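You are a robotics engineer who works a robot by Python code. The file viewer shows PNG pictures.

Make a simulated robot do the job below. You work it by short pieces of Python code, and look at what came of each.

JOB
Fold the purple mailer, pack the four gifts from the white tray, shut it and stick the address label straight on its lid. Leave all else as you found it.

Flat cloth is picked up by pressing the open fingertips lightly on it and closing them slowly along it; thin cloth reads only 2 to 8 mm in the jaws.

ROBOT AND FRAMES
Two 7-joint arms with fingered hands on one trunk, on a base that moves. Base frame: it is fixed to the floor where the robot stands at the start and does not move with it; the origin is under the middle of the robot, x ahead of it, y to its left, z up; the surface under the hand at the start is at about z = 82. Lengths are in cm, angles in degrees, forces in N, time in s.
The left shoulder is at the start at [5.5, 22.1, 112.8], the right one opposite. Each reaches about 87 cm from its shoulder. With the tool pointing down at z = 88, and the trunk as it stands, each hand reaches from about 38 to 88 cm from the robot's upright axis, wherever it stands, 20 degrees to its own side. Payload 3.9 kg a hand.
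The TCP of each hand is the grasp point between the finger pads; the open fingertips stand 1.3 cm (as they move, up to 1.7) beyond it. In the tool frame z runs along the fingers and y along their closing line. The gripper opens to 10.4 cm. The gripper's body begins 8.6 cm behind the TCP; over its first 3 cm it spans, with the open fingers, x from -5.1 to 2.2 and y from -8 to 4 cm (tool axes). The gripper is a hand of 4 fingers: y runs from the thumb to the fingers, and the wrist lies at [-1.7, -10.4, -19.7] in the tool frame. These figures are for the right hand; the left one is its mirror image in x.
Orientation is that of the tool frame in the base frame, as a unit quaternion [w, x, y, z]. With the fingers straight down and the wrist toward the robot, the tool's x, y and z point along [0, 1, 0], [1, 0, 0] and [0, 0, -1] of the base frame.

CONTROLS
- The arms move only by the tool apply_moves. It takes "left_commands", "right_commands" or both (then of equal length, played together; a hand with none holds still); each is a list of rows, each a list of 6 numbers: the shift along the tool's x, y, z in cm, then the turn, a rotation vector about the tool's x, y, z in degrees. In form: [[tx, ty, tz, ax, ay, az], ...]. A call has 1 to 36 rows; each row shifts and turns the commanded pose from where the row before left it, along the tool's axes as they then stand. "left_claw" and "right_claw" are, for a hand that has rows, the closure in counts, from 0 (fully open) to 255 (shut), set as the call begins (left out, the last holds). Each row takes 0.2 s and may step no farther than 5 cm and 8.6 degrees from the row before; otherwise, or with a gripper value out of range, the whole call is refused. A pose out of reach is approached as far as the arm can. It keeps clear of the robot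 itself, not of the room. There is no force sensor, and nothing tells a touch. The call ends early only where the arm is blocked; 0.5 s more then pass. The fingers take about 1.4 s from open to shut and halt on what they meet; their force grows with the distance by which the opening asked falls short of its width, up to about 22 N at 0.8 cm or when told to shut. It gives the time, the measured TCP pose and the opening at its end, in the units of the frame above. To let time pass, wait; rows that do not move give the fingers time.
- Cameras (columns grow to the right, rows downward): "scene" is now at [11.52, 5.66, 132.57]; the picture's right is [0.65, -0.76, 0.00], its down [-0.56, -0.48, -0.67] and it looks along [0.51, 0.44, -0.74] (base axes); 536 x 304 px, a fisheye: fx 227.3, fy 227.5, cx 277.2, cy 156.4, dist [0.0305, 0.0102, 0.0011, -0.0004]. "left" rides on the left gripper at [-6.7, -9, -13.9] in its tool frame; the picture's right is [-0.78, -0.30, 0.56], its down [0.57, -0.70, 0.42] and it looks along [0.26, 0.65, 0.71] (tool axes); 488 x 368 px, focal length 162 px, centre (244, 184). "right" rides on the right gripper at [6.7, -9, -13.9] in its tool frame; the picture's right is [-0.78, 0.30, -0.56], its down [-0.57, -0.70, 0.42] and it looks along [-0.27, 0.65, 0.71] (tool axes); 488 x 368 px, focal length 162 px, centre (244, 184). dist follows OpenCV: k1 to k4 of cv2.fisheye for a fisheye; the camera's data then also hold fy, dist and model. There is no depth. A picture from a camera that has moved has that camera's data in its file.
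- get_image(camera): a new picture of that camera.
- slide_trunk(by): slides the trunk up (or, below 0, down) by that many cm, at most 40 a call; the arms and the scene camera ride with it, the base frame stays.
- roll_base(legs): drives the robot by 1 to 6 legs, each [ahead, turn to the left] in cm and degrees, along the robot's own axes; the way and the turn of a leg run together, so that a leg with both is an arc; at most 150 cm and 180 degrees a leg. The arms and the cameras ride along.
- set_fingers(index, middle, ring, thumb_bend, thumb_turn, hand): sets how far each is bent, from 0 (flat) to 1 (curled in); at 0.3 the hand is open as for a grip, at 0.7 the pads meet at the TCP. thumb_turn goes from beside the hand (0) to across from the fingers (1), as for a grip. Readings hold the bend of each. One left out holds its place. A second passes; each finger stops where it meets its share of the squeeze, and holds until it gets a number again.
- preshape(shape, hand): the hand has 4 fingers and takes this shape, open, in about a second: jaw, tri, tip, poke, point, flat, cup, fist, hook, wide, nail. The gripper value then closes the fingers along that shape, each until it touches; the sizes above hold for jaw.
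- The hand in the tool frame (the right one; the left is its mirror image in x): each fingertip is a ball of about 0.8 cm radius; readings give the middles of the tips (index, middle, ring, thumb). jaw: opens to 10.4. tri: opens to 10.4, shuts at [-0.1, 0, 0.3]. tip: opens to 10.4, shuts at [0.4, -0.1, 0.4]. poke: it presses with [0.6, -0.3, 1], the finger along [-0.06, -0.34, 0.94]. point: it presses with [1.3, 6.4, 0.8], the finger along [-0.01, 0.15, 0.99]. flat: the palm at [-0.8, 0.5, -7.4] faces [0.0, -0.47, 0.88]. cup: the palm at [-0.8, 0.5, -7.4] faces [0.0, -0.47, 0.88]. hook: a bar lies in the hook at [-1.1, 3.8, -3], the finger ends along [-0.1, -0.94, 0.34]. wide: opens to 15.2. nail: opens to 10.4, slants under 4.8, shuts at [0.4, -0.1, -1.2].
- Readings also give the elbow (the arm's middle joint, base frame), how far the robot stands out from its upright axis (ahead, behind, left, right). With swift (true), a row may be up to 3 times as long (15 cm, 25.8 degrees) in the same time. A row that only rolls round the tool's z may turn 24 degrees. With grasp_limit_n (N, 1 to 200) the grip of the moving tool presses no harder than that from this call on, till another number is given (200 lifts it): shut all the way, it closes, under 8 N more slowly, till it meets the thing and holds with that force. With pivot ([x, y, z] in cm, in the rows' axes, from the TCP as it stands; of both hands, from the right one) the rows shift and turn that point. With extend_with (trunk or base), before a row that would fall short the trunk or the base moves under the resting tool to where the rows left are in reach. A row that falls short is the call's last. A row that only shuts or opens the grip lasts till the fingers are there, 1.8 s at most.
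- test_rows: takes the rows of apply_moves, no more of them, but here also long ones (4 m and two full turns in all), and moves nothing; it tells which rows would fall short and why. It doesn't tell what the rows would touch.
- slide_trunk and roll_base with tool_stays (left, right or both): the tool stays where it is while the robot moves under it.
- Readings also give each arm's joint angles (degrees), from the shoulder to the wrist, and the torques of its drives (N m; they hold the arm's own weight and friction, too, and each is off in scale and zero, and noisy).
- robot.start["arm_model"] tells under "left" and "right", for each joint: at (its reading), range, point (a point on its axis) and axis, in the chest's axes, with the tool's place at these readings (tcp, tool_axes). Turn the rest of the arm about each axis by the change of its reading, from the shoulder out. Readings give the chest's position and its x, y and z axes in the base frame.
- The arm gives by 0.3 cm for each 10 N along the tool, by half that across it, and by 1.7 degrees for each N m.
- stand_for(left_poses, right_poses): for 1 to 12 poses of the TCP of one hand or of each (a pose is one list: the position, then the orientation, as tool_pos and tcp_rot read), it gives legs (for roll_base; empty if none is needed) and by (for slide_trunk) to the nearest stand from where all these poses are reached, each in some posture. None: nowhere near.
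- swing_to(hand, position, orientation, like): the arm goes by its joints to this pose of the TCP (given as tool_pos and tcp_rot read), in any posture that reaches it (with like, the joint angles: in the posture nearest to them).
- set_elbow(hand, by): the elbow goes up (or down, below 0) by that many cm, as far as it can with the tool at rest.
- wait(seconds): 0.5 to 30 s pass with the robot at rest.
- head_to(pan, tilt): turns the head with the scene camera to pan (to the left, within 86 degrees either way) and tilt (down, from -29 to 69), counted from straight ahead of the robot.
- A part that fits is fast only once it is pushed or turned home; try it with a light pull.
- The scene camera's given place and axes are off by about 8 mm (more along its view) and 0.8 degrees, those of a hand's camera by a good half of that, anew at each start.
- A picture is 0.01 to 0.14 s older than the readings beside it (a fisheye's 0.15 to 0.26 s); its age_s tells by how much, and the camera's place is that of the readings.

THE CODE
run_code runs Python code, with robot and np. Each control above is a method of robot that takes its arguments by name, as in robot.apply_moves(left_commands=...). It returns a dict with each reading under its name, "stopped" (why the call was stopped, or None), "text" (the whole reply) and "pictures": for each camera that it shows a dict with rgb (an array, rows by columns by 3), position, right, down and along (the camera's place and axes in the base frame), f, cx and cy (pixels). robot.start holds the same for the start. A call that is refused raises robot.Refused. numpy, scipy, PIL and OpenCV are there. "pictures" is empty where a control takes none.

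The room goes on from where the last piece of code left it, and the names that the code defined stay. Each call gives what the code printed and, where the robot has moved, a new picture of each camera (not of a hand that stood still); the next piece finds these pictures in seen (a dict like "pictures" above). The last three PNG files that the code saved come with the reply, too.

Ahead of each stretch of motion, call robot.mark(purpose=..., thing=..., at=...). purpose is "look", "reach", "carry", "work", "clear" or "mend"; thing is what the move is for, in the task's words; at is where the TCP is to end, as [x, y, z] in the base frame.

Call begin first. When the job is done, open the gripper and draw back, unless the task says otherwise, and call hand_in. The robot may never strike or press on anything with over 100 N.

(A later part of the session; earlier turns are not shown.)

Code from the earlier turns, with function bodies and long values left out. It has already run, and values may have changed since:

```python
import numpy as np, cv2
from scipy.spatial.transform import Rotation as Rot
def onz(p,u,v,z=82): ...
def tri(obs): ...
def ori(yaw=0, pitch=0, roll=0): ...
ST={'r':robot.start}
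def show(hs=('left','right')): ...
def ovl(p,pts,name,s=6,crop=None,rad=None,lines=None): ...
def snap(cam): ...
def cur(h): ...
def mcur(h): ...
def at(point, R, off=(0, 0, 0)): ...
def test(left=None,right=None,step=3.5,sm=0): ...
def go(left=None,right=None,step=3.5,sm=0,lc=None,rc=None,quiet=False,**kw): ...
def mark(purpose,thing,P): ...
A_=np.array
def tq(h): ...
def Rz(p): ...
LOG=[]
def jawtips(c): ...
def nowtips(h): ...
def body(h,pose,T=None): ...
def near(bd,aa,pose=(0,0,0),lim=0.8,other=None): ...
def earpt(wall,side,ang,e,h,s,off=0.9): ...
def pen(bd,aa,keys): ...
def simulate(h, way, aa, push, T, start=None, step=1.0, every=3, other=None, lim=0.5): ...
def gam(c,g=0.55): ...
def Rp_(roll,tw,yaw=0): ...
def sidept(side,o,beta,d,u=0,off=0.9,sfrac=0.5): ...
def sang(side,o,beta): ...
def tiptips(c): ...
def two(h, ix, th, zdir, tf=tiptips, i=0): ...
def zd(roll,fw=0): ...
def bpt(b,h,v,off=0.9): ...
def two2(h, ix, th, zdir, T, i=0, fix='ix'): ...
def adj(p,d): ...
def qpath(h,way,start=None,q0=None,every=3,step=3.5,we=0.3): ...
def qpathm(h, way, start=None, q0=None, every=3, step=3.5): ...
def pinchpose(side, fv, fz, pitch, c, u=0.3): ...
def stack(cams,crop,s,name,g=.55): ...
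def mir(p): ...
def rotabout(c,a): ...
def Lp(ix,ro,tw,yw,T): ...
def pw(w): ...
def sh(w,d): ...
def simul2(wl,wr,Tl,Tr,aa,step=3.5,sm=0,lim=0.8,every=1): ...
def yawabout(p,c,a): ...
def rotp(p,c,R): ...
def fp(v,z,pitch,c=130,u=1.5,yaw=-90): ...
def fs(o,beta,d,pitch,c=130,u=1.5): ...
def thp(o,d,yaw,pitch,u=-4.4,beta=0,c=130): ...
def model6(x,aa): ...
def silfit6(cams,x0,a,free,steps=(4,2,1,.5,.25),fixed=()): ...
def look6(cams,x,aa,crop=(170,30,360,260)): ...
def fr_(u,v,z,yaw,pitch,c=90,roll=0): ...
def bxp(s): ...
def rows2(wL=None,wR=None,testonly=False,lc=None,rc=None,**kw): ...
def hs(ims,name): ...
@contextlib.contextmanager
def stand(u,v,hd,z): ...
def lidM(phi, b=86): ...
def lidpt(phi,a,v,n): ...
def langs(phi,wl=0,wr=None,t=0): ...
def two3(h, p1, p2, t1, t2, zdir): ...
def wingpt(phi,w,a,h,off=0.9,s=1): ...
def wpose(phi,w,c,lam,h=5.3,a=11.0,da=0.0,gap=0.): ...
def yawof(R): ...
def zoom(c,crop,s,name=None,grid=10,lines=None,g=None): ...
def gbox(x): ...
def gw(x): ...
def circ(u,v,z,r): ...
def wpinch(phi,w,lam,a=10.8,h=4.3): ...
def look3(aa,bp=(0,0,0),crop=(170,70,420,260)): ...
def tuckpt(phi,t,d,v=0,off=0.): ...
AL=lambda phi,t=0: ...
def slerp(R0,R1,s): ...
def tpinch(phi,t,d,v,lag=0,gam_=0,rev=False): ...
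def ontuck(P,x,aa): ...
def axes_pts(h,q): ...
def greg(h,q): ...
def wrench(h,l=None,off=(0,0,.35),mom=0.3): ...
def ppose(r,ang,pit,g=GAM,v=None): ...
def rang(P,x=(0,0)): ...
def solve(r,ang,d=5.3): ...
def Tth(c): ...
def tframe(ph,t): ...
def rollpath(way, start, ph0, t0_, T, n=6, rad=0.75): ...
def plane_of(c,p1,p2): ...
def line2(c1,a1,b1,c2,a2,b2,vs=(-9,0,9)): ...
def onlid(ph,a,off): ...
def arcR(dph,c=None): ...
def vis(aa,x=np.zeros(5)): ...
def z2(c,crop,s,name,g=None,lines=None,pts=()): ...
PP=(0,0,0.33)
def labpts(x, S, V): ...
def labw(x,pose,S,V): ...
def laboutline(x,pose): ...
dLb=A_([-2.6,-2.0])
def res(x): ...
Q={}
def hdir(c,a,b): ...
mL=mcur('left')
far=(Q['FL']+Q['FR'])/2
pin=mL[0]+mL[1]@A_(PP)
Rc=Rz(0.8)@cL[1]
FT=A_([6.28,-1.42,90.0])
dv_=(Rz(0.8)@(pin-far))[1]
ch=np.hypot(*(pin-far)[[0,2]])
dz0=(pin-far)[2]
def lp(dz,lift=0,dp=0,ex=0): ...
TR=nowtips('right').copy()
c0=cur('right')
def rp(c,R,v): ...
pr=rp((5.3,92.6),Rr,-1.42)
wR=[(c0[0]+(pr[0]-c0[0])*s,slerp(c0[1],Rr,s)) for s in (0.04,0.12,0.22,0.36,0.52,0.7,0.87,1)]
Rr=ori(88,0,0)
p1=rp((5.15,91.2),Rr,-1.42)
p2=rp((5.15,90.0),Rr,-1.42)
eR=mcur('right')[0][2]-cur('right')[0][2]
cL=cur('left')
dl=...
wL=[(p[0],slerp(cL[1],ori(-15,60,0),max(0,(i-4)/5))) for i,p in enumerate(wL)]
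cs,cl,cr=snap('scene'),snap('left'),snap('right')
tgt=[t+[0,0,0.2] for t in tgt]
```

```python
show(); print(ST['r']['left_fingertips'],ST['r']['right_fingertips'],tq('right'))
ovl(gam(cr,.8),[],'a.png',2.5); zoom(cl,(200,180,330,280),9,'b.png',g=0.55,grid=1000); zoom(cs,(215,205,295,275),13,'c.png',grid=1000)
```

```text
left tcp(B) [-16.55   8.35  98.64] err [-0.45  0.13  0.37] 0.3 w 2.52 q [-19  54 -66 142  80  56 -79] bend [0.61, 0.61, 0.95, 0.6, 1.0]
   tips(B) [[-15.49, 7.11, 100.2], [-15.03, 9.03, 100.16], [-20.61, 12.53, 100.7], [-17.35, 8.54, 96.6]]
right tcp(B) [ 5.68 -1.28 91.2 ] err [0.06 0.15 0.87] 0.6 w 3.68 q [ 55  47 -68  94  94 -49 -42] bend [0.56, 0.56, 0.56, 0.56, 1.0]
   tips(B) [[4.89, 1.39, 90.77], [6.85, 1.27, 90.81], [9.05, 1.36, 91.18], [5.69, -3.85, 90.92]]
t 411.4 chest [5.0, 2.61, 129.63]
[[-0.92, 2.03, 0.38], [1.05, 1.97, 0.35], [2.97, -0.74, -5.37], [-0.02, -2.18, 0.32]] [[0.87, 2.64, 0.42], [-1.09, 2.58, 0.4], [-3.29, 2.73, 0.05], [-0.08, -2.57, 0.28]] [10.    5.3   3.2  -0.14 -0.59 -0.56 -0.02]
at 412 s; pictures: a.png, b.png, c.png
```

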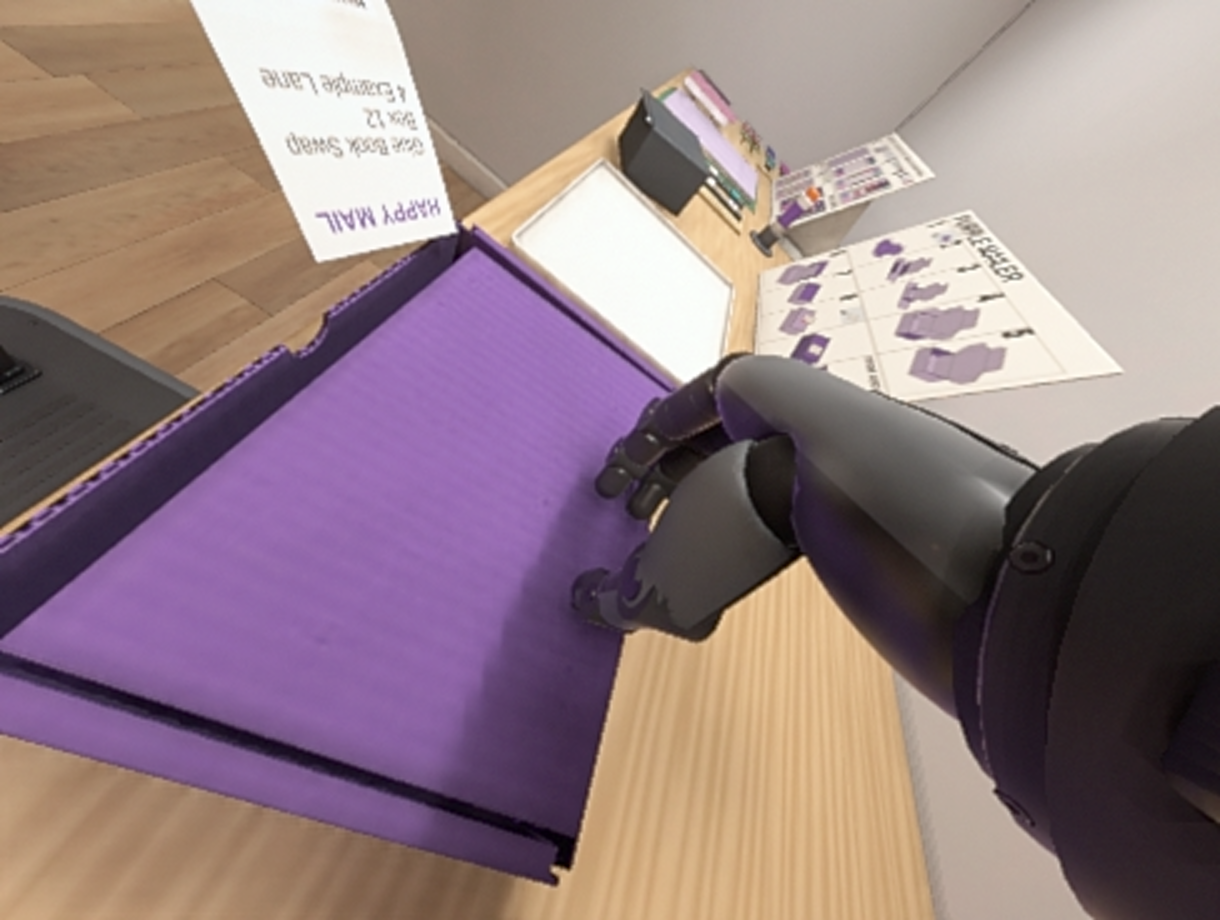

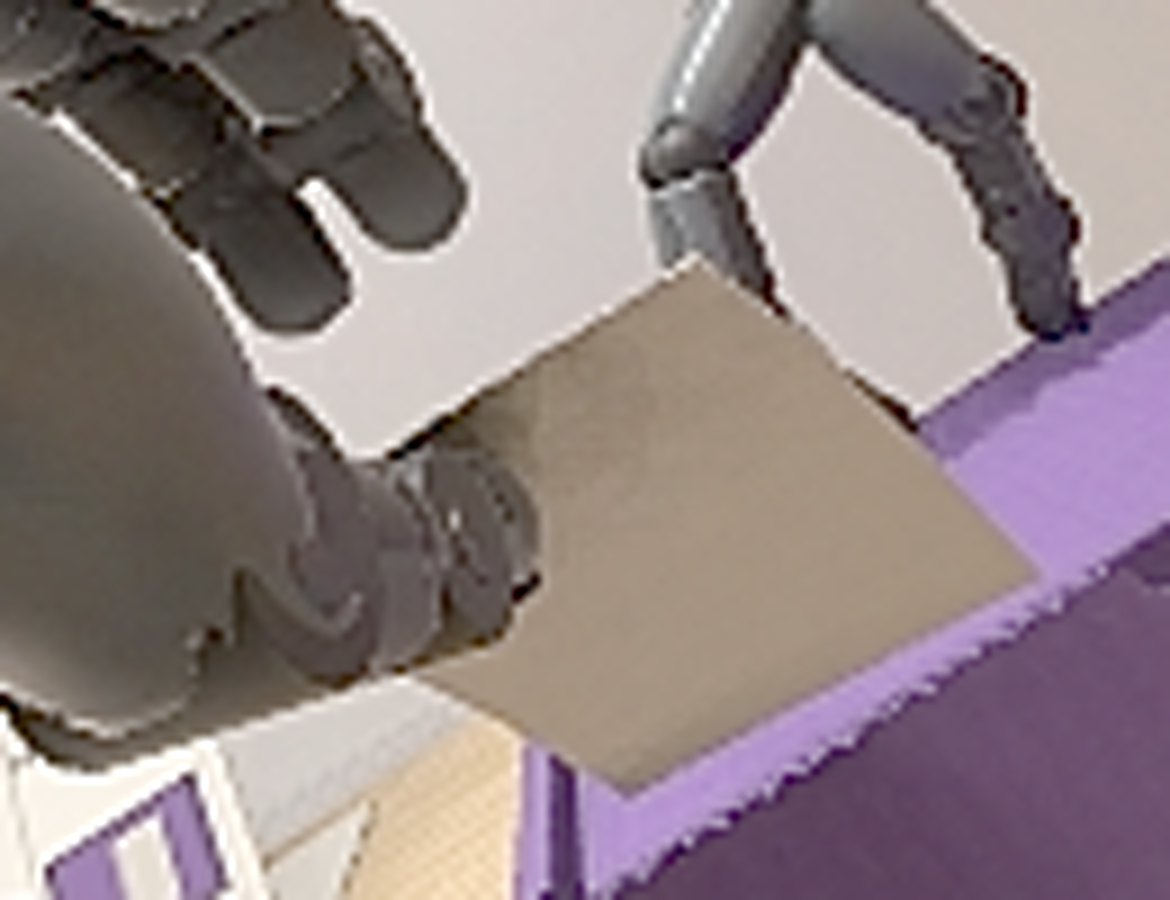

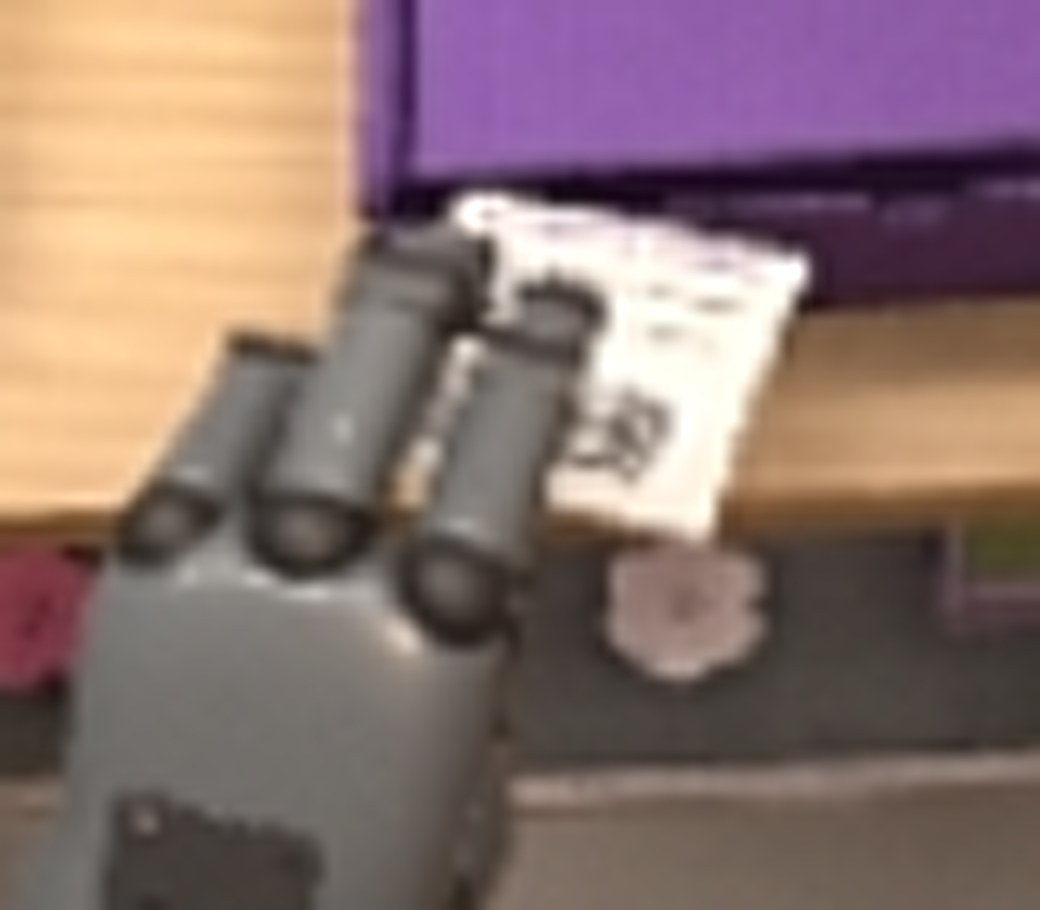

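```python
Q2={}
Q2['FL'],e1=tri([(cs,249.6,220.3),(cr,182.5,93),(cl,*(A_([269.5,268.3])-dLb))]); Q2['FR'],e2=tri([(cs,276.6,224.7),(cr,127,104.5),(cl,*(A_([315.5,244])-dLb))]); Q2['NR'],e3=tri([(cs,269,246),(cl,*(A_([277,208])-dLb))])
m=mcur('left'); print(np.round(e1,2),np.round(e2,2),np.round(e3,2))
for k in Q2: print(k,Q2[k].round(2),'tool',((Q2[k]-m[0])@m[1]).round(2),'rel thumb',((Q2[k]-m[0])@m[1]-[-0.02,-2.18,0.32]).round(2))
for k in Q: print('before',k,((Q[k]-mL[0])@mL[1]).round(2),((Q[k]-mL[0])@mL[1]-[0.03,-0.69,0.19]).round(2))
for l in LOG[-4:]: print(l['clock'],l['left_bend'],l['left_fingertips'])
```

```text
[0.43 0.22 0.36] [0.16 0.13 0.13] [0.02 0.02]
FL [-8.31  9.98 90.57] tool [ 3.76 -3.17 10.56] rel thumb [ 3.78 -0.99 10.24]
FR [-10.31   2.61  90.65] tool [-3.88 -3.12 10.53] rel thumb [-3.86 -0.94 10.21]
NR [-18.89   4.82  97.7 ] tool [-4.02 -1.48 -0.67] rel thumb [-4.    0.7  -0.99]
before FL [ 3.46 -2.56  9.63] [ 3.43 -1.87  9.44]
before FR [-4.09 -2.61  9.69] [-4.12 -1.92  9.5 ]
before NR [-4.14  0.04 -1.45] [-4.17  0.73 -1.64]
404.2 [0.71, 0.71, 1.0, 0.71, 1.0] [[-0.72, 0.5, 0.33], [1.12, 0.45, 0.3], [3.05, -0.39, -6.53], [0.03, -0.69, 0.19]]
406.4 [0.71, 0.71, 1.0, 0.71, 1.0] [[-0.72, 0.5, 0.33], [1.12, 0.45, 0.3], [3.05, -0.39, -6.53], [0.03, -0.69, 0.19]]
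407.9 [0.71, 0.71, 1.0, 0.71, 1.0] [[-0.72, 0.5, 0.33], [1.12, 0.45, 0.3], [3.05, -0.39, -6.53], [0.03, -0.69, 0.19]]
411.4 [0.61, 0.61, 0.95, 0.6, 1.0] [[-0.92, 2.03, 0.38], [1.05, 1.97, 0.35], [2.97, -0.74, -5.37], [-0.02, -2.18, 0.32]]
at 412 s; pictures: none, as the robot has not moved
```

```python
print('bend line',onz(cr,229,179,90.15).round(2),onz(cr,204,236.5,90.15).round(2))
J1=A_([-0.1,-1.35,2.2]); FE=A_([-0.06,-3.15,10.55]); ZL=90.12; UF=6.28; VC=-1.42; SEG=2.89
Rh=ori(0.1,60,0); eL=A_([0.2,-0.12,-0.2])
hov=adj(at([UF,VC,ZL+1.6],Rh,FE),eL); print(hov[0])
cL=cur('left'); c0=cur('right'); TR=jawtips(165)
wL=[(cL[0]+[0.3,0,2.2],cL[1],1.1),(A_([-9,3,100.2]),slerp(cL[1],Rh,.65),2.5),hov+(2,)]
wR=[(c0[0]+[0.1,0,2.5],c0[1],1.2),rp((6.5,96.5),ori(86,0,0),VC)+(1.2,)]
test(left=wL,right=wR,sm=1); qpathm('left',wL)
simul2(wL,wR,nowtips('left'),TR,dict(AL(0,88),f=85),sm=1,lim=1.5)
for pit in (45,40,35):
    fin=at([UF-3*SEG,VC,ZL+0.15],ori(0.1,pit,0),J1); bl=body('left',fin)
    print(pit,fin[0].round(2),near(bl,dict(AL(0,88),f=85),lim=1.5,other=body('right',rp((2.0,90.8),ori(86,0,0),VC),TR)),(fin[0]+(nowtips('left')*[-1,1,1])@fin[1].T).round(1).tolist())
test(left=wL+[fin])
```

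```text
bend line [ 2.66  2.44 90.15] [ 2.73 -5.21 90.15]
[-1.08 -1.49 99.52]
12 rows: every row is in reach
left fingertips at the last pose, as now bent (base frame): [[51.9, 18.6, 101.2], [51.0, 20.4, 101.3], [44.5, 19.5, 101.8], [49.5, 18.5, 97.6]]
right fingertips at the last pose, as now bent (base frame): [[55.9, 24.4, 96.6], [57.7, 25.1, 96.6], [59.7, 25.9, 97.0], [58.6, 19.8, 96.7]]
   0 [-19  53 -65 142  81  56 -80] 0.0
   3 [-40  32 -50 141  69  32 -81] 0.0
   6 [-35  14 -51 132  73  32 -93] 0.0
   9 [-29   3 -49 123  76  32 -98] 0.0
   11 [ -24   -4  -48  116   76   33 -100] 0.0
0 L [-16.    8.2  99. ] {} | R [ 5.6 -1.4 90.8] {'b': (0.2, 'ring3'), 'lid': (-0.3, 'mid3')}
1 L [-15.9   8.2  99.7] {} | R [ 5.7 -1.4 91.3] {'b': (0.7, 'ring3'), 'lid': (0.2, 'mid3')}
2 L [-15.4   7.9 100.3] {} | R [ 5.7 -1.4 91.8] {'b': (1.1, 'ring3'), 'lid': (0.7, 'mid3')}
3 L [-14.1   6.9 100.4] {} | R [ 5.7 -1.4 92.3] {'lid': (1.2, 'mid3')}
4 L [-12.4   5.6 100.3] {} | R [ 5.8 -1.4 92.8] {}
5 L [-10.7   4.3 100.3] {} | R [ 5.9 -1.4 93.3] {}
6 L [ -9.    3.1 100.2] {} | R [ 6.1 -1.4 93.9] {}
7 L [ -7.4   2.1 100.1] {} | R [ 6.2 -1.4 94.5] {}
8 L [-5.8  1.2 99.9] {} | R [ 6.4 -1.4 95.1] {}
9 L [-4.2  0.3 99.8] {} | R [ 6.6 -1.4 95.6] {}
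10 L [-2.7 -0.6 99.7] {} | R [ 6.8 -1.4 96.2] {}
11 L [-1.1 -1.5 99.5] {} | R [ 6.9 -1.4 96.8] {}
45 [-2.99 -1.32 92.78] {'lid': (0.3, 'th3'), 't': (0.9, 'th2'), 'hand': (2.2, 'mid2', 'palm')} [[-1.3, -2.2, 93.9], [-1.4, -0.3, 93.9], [-7.3, 1.6, 96.1], [-4.3, -1.3, 91.0]]
40 [-2.77 -1.32 92.82] {'lid': (0.5, 'th3'), 't': (1.3, 'th3'), 'hand': (1.7, 'mid1', 'palm')} [[-1.0, -2.2, 93.8], [-1.0, -0.3, 93.8], [-6.8, 1.6, 96.5], [-4.2, -1.3, 91.2]]
35 [-2.55 -1.32 92.85] {'lid': (0.6, 'th3'), 'hand': (1.0, 'mid1', 'palm')} [[-0.7, -2.2, 93.7], [-0.7, -0.3, 93.7], [-6.2, 1.6, 96.8], [-4.1, -1.3, 91.3]]
16 rows: every row is in reach
left fingertips at the last pose, as now bent (base frame): [[50.9, 18.4, 93.8], [50.0, 20.1, 93.9], [44.3, 19.6, 97.1], [47.4, 17.7, 91.5]]
at 412 s; pictures: scene
```

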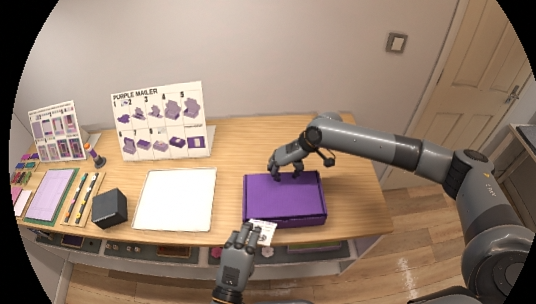

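```python
SEG=3.85; J1=A_([-0.1,-1.3,3.17])
mark('mend','address label',hov[0])
go(left=wL,right=wR,sm=1)
cs,cl,cr=snap('scene'),snap('left'),snap('right'); m=mcur('left')
prd={k:((Q2[k]-cLm[0])@cLm[1])@m[1].T+m[0] for k in Q2} if 'cLm' in globals() else {k:A_(v)@m[1].T+m[0] for k,v in {'FL':(3.76,-3.17,10.56),'FR':(-3.88,-3.12,10.53),'NR':(-4.02,-1.48,-.67)}.items()}
Lo=[A_([prd[k] for k in ('FL','FR','NR')])]; print(prd)
zoom(cs,(235,150,335,235),10,'a.png',lines=Lo); zoom(cr,(90,100,280,300),5,'b.png',lines=Lo); zoom(cl,(200,150,350,310),6,'c.png',g=0.6,lines=Lo)
```

```text
left tcp(B) [-1.29 -1.41 99.59] err [-0.21  0.08  0.07] 0.2 w 2.53 q [ -11   10  -53  118   91   49 -103] bend [0.61, 0.61, 0.95, 0.6, 1.0]
   tips(B) [[0.05, -2.34, 101.16], [-0.0, -0.37, 101.12], [-6.31, 1.56, 101.64], [-2.1, -1.42, 97.54]]
right tcp(B) [ 6.85 -1.35 96.98] err [-0.1   0.05  0.18] 0.3 w 3.54 q [ 59  50 -65  98  96 -53 -37] bend [0.56, 0.55, 0.56, 0.57, 1.0]
   tips(B) [[6.16, 1.34, 96.56], [8.11, 1.14, 96.59], [10.32, 1.14, 96.95], [6.61, -4.1, 96.6]]
t 415.5 chest [5.04, 2.48, 129.74]
{'FL': array([ 6.27,  2.37, 91.58]), 'FR': array([ 6.27, -5.27, 91.61]), 'NR': array([-2.61, -5.43, 98.63])}
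at 416 s; pictures: scene, right, left, a.png, b.png, c.png
```

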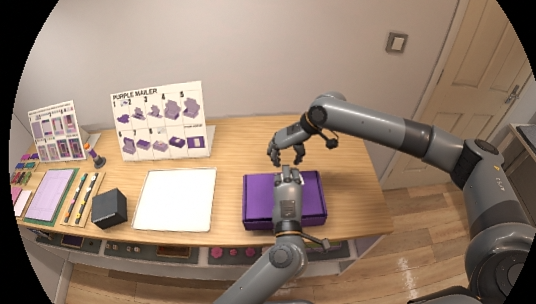

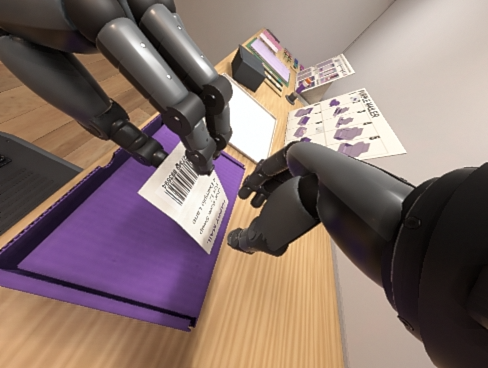

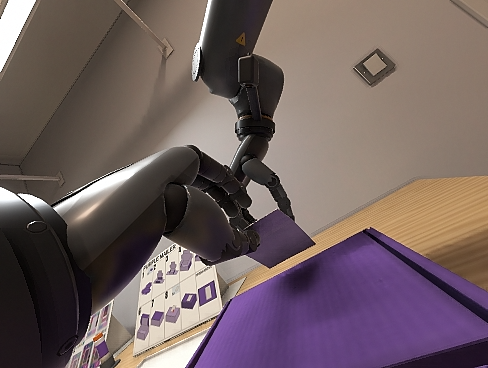

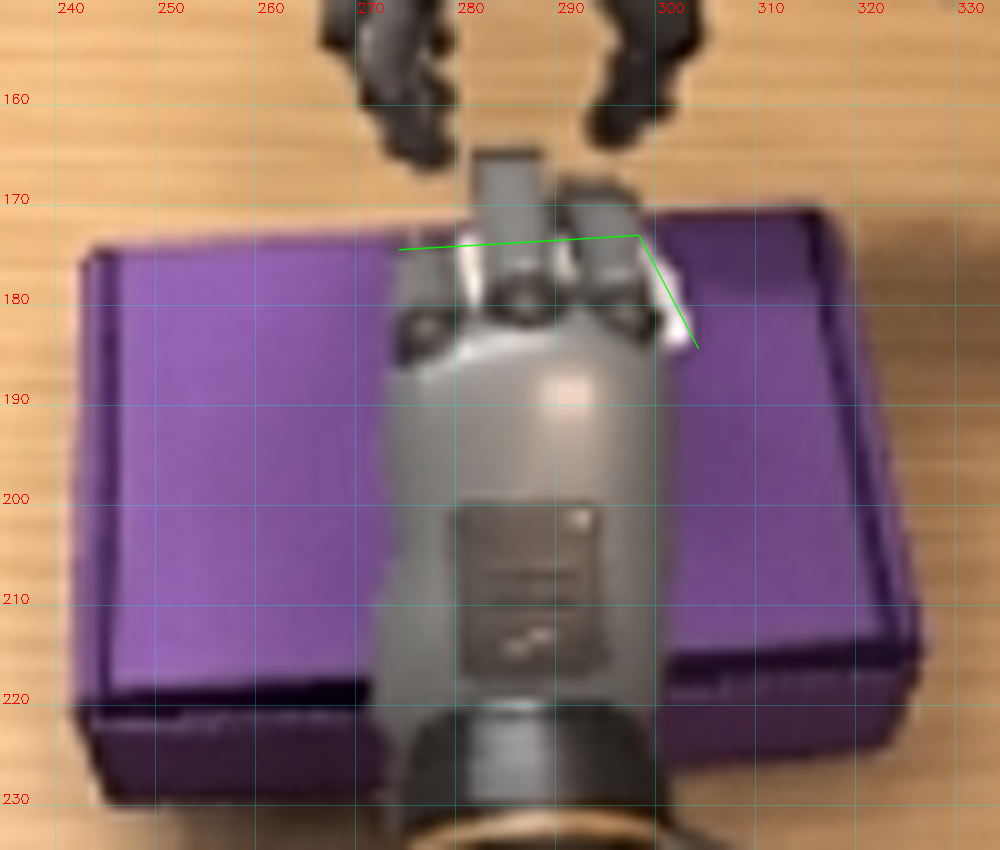

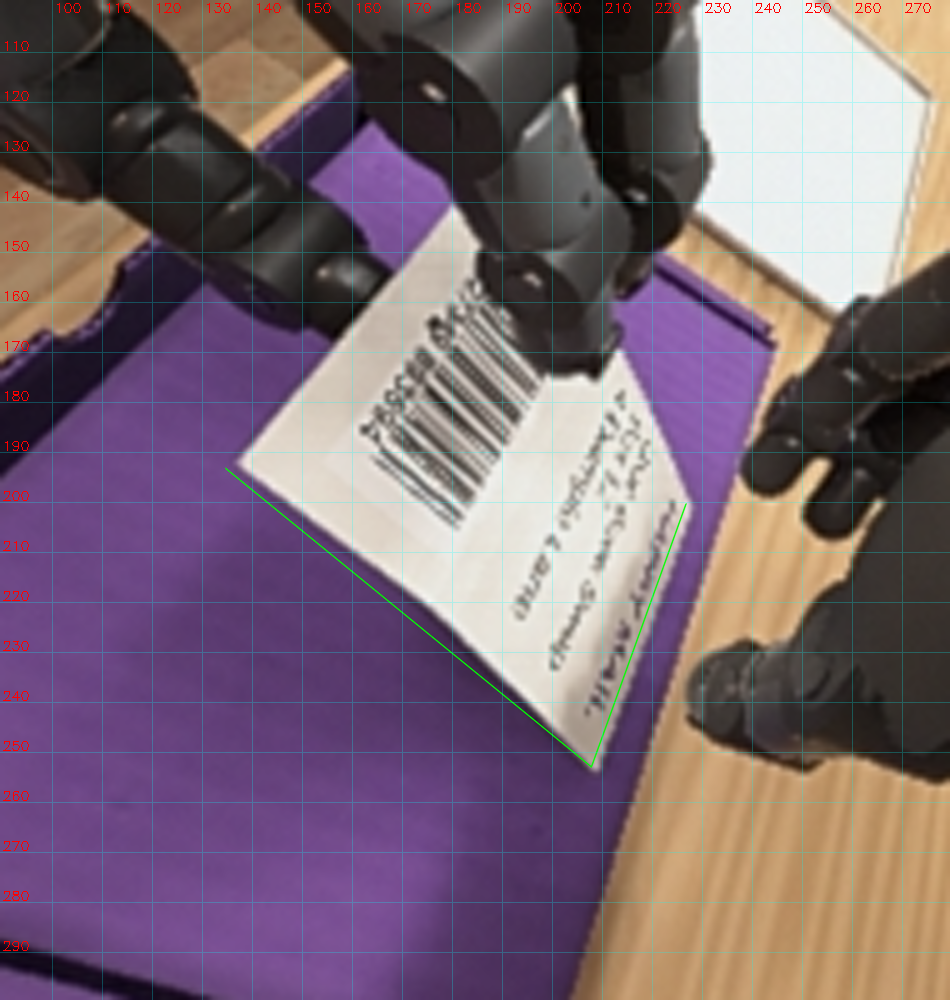

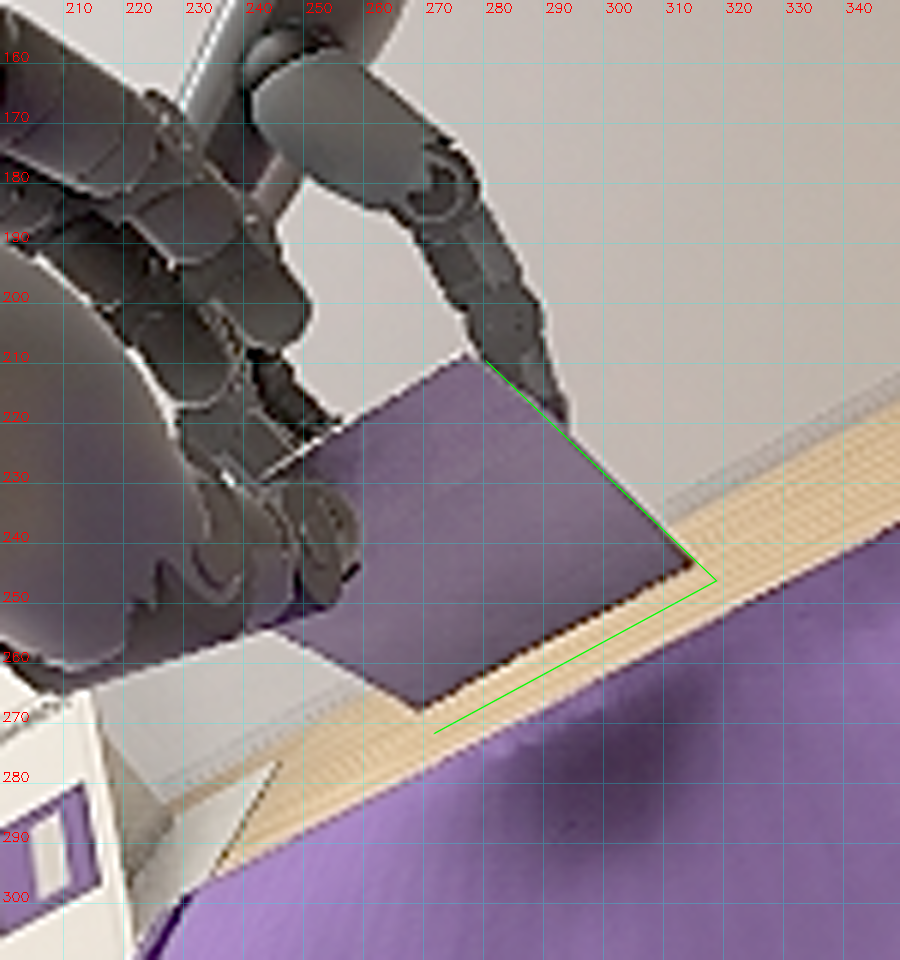

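```python
O3={'FL':((228,200),(269.3,268)),'FR':((208.8,254),(315.3,243.5)),'NR':((136.8,192.3),(277,208.3))}
Q3={}
for k,(b,c) in O3.items():
    Q3[k],e=tri([(cr,*b),(cl,*(A_(c)-dLb))]); print(k,Q3[k].round(2),np.round(e,2),((Q3[k]-m[0])@m[1]).round(2))
d=Q3['FL']-Q3['FR']; print('far yaw',np.degrees(np.arctan2(-d[0],d[1])).round(2),'dz',d[2].round(2)); d=Q3['FR']-Q3['NR']; print('side yaw',np.degrees(np.arctan2(d[1],d[0])).round(2),np.linalg.norm(d).round(2))
print('R cam: label far',hdir(cr,(228,200),(208.8,254)),'lid back',hdir(cr,(244.8,168.5),(204,299)))
print('lid back pts',onz(cr,244.8,168.5,ZL).round(2),onz(cr,204,299,ZL).round(2))
j=m[0]+m[1]@J1; far=(Q3['FL']+Q3['FR'])/2; print('J1',j.round(2),far.round(2),np.linalg.norm(j-far))
```

```text
FL [ 6.38  2.32 91.77] [0.06 0.06] [ 3.71 -2.95 10.55]
FR [ 6.4  -5.28 91.7 ] [0.08 0.08] [-3.89 -2.98 10.6 ]
NR [-2.54 -5.31 98.63] [0. 0.] [-3.9  -1.45 -0.6 ]
far yaw 0.19 dz 0.08
side yaw 0.21 11.31
R cam: label far -0.02 lid back 0.44
lid back pts [ 8.05 11.62 90.12] [ 8.21 -9.42 90.12]
J1 [ 0.8  -1.5  96.88] [ 6.39 -1.48 91.74] 7.593301546185376
at 416 s; pictures: none, as the robot has not moved
```

```python
UF=6.2; VC=-1.48; cL=cur('left'); eL=cL[0]-m[0]; eL=A_([0.17,-0.06,-0.13]); Rm=cL[1]
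def lq(h,pit,lift=0,ch=7.56):
    R=Rot.from_euler('y',60-pit,degrees=True).as_matrix()@Rm
    return adj(at([UF-np.sqrt(ch**2-h*h),j[1],ZL+h+lift],R,J1),eL)
wL=[lq(5.14,60,1.0,7.59),lq(5.14,60,0.4,7.59),lq(5.14,60,0,7.59),lq(4.4,60),lq(3.5,59.5),lq(2.6,57.5),lq(1.8,54),lq(1.1,50),lq(0.55,46),lq(0.15,42,0,7.6)]
c0=cur('right'); TR=nowtips('right').copy(); Rr=ori(84,0,0); pr=rp((4.2,93.2),Rr,VC)
wR=[(c0[0]+(pr[0]-c0[0])*s,slerp(c0[1],Rr,s)) for s in (0,0,0.02,0.08,0.18,0.32,0.5,0.68,0.85,1)]
print([p[0].round(2).tolist() for p in wL]); rows2(wL,wR,testonly=True)
for a,b in zip(wL[::3],wR[::3]): print(near(body('left',a),dict(AL(0,88),f=85),lim=1.5,other=body('right',b)))
mark('carry','address label',wL[-1][0])
rows2(wL,wR)
cs,cl,cr=snap('scene'),snap('left'),snap('right')
tgt=[A_([[UF,VC+3.8,ZL],[UF,VC-3.8,ZL],[UF-11.4,VC-3.8,ZL],[UF-11.4,VC+3.8,ZL],[UF,VC+3.8,ZL]]),A_([[UF-7.6,VC+3.8,ZL],[UF-7.6,VC-3.8,ZL]])]
zoom(cs,(235,150,335,235),10,'a.png',lines=tgt); zoom(cr,(110,120,310,320),5,'b.png',lines=tgt); zoom(cl,(200,130,380,290),6,'c.png',g=0.6)
```

```text
[[-1.31, -1.46, 98.84], [-1.31, -1.46, 98.24], [-1.31, -1.46, 97.84], [-1.87, -1.46, 97.1], [-2.4, -1.46, 96.22], [-2.7, -1.46, 95.39], [-2.77, -1.46, 94.71], [-2.7, -1.46, 94.12], [-2.55, -1.46, 93.68], [-2.38, -1.46, 93.37]]
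every row is in reach
left fingertips at the last pose, as now bent (base frame): [[51.0, 18.3, 94.6], [50.1, 20.0, 94.7], [44.1, 19.3, 97.1], [47.8, 17.7, 91.9]]
right fingertips at the last pose, as now bent (base frame): [[53.9, 23.4, 93.4], [55.8, 24.1, 93.4], [57.7, 24.8, 93.8], [56.5, 18.6, 93.5]]
[np.float64(1.0), np.float64(0.6)]
{}
{}
{}
{'lid': (1.0, 'th3')}
left tcp(B) [-2.54 -1.17 93.51] err [-0.15  0.29  0.14] 0.4 w 2.53 q [  -8   12  -50  118  117   56 -117] bend [0.61, 0.61, 0.95, 0.6, 1.0]
   tips(B) [[-0.77, -2.1, 94.57], [-0.83, -0.13, 94.56], [-6.66, 1.8, 97.03], [-3.95, -1.19, 91.82]]
right tcp(B) [ 4.65 -1.46 93.82] err [-0.02  0.01  0.22] 0.5 w 3.54 q [ 55  52 -68 102  90 -48 -33] bend [0.56, 0.55, 0.56, 0.57, 1.0]
   tips(B) [[4.04, 1.25, 93.4], [5.99, 1.0, 93.43], [8.19, 0.93, 93.79], [4.33, -4.2, 93.43]]
t 418.3 chest [5.04, 2.48, 129.74]
at 418 s; pictures: scene, right, left, a.png, b.png, c.png
```

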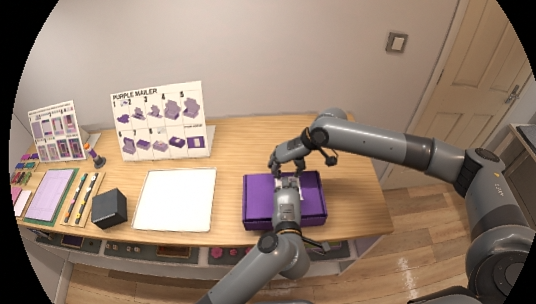

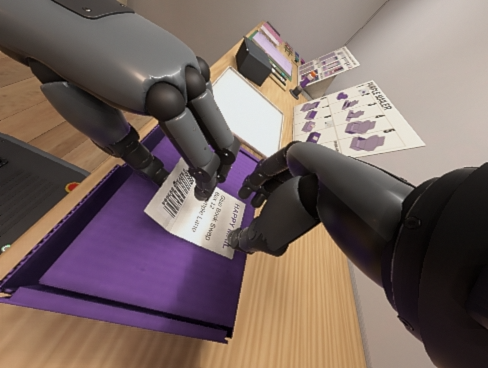

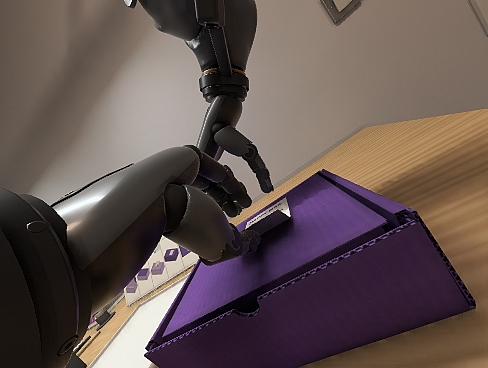

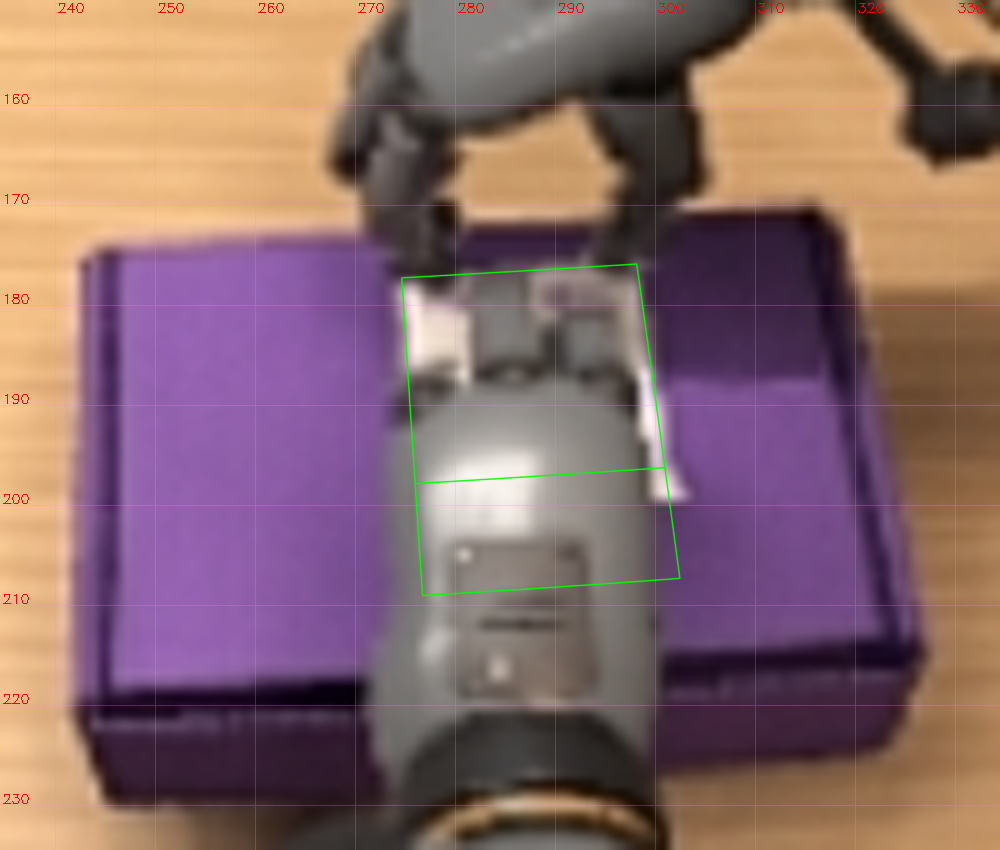

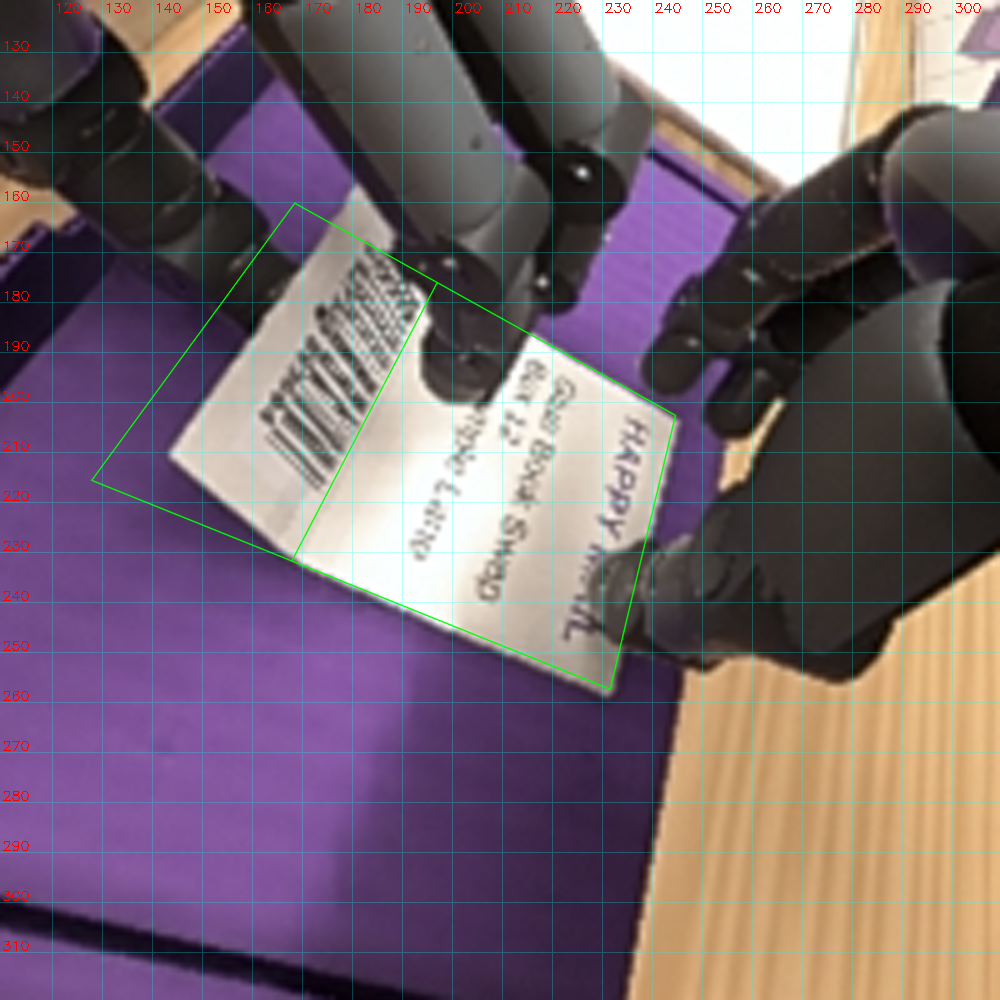

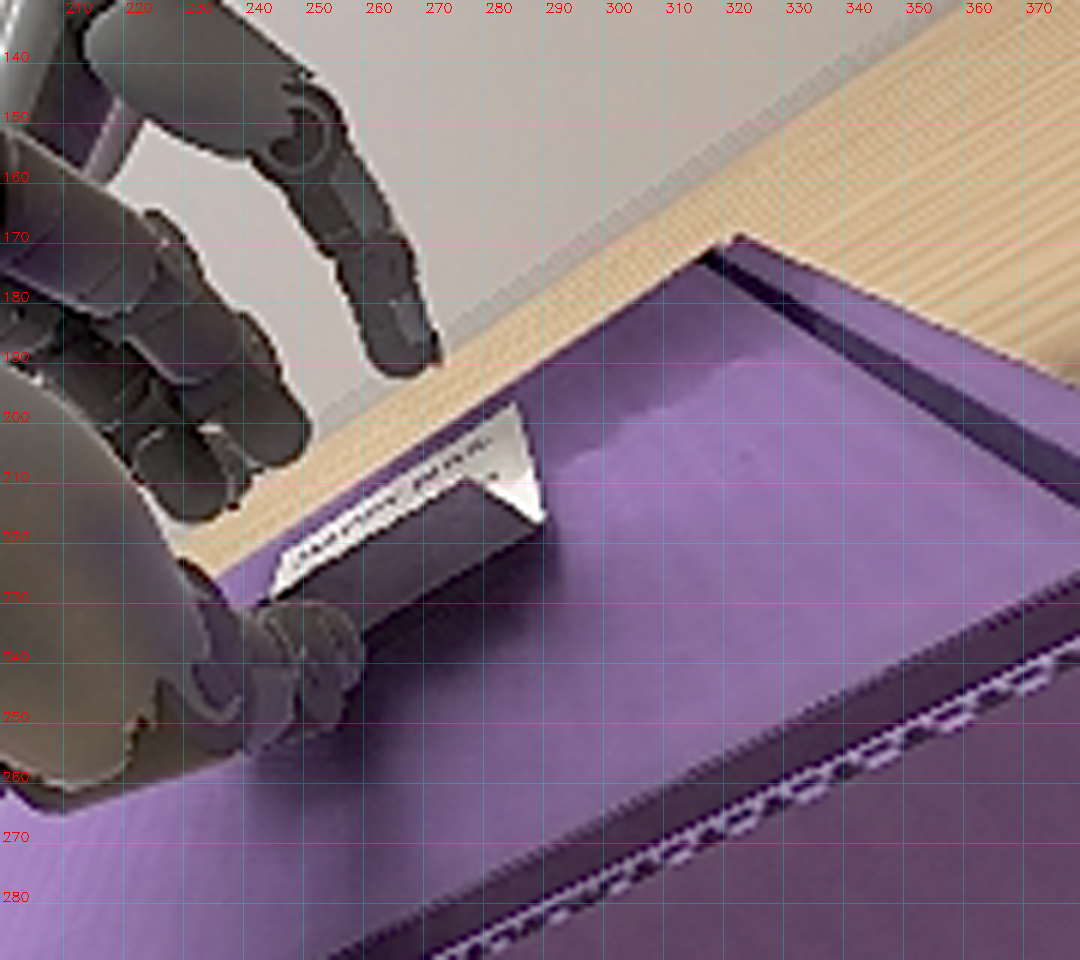

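```python
Rr=ori(83,0,0); U1=1.7
print(near(body('left',mcur('left')),dict(AL(0,88),f=85),lim=2.5,other=body('right',rp((U1,90.7),Rr,VC))))
wR=[rp((3.2,92.5),Rr,VC),rp((2.2,91.7),Rr,VC),rp((U1,91.0),Rr,VC),rp((U1,90.5),Rr,VC),rp((U1,90.0),Rr,VC),rp((U1,89.7),Rr,VC)]
mark('work','address label',wR[-1][0])
rows2(wR=wR); show(('left',)); print(tq('right'),ST['r']['right_fingertips'])
cs,cl,cr=snap('scene'),snap('left'),snap('right')
zoom(cs,(235,150,335,235),10,'a.png',lines=tgt); zoom(cr,(130,120,330,320),5,'b.png',lines=tgt); zoom(cl,(200,130,380,290),6,'c.png',g=0.6)
```

```text
{'lid': (1.1, 'th3'), 't': (1.9, 'th2'), 'hand': (1.1, 'mid2', 'palm')}
right tcp(B) [ 2.11 -1.3  91.17] err [-0.05  0.18  1.07] 0.8 w 3.82 q [ 53  53 -71 105  85 -43 -29] bend [0.56, 0.56, 0.56, 0.54, 1.0]
   tips(B) [[1.53, 1.3, 90.82], [3.5, 1.14, 90.8], [5.69, 1.03, 91.17], [1.74, -4.17, 90.89]]
t 420.0 chest [4.96, 2.41, 129.67]
left tcp(B) [-2.59 -1.26 93.48] err [-0.21  0.2   0.11] 0.2 w 2.52 q [  -7   12  -50  118  117   55 -117] bend [0.61, 0.61, 0.95, 0.6, 1.0]
   tips(B) [[-0.82, -2.18, 94.55], [-0.89, -0.21, 94.54], [-6.73, 1.69, 96.99], [-4.15, -1.12, 91.82]]
t 420.0 chest [4.96, 2.41, 129.67]
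[ 8.91  5.61  2.91 -0.36 -0.88 -0.18 -0.18] [[0.88, 2.51, 0.36], [-1.09, 2.58, 0.4], [-3.29, 2.73, 0.05], [0.04, -2.9, 0.25]]
at 420 s; pictures: scene, right, a.png, b.png, c.png
```

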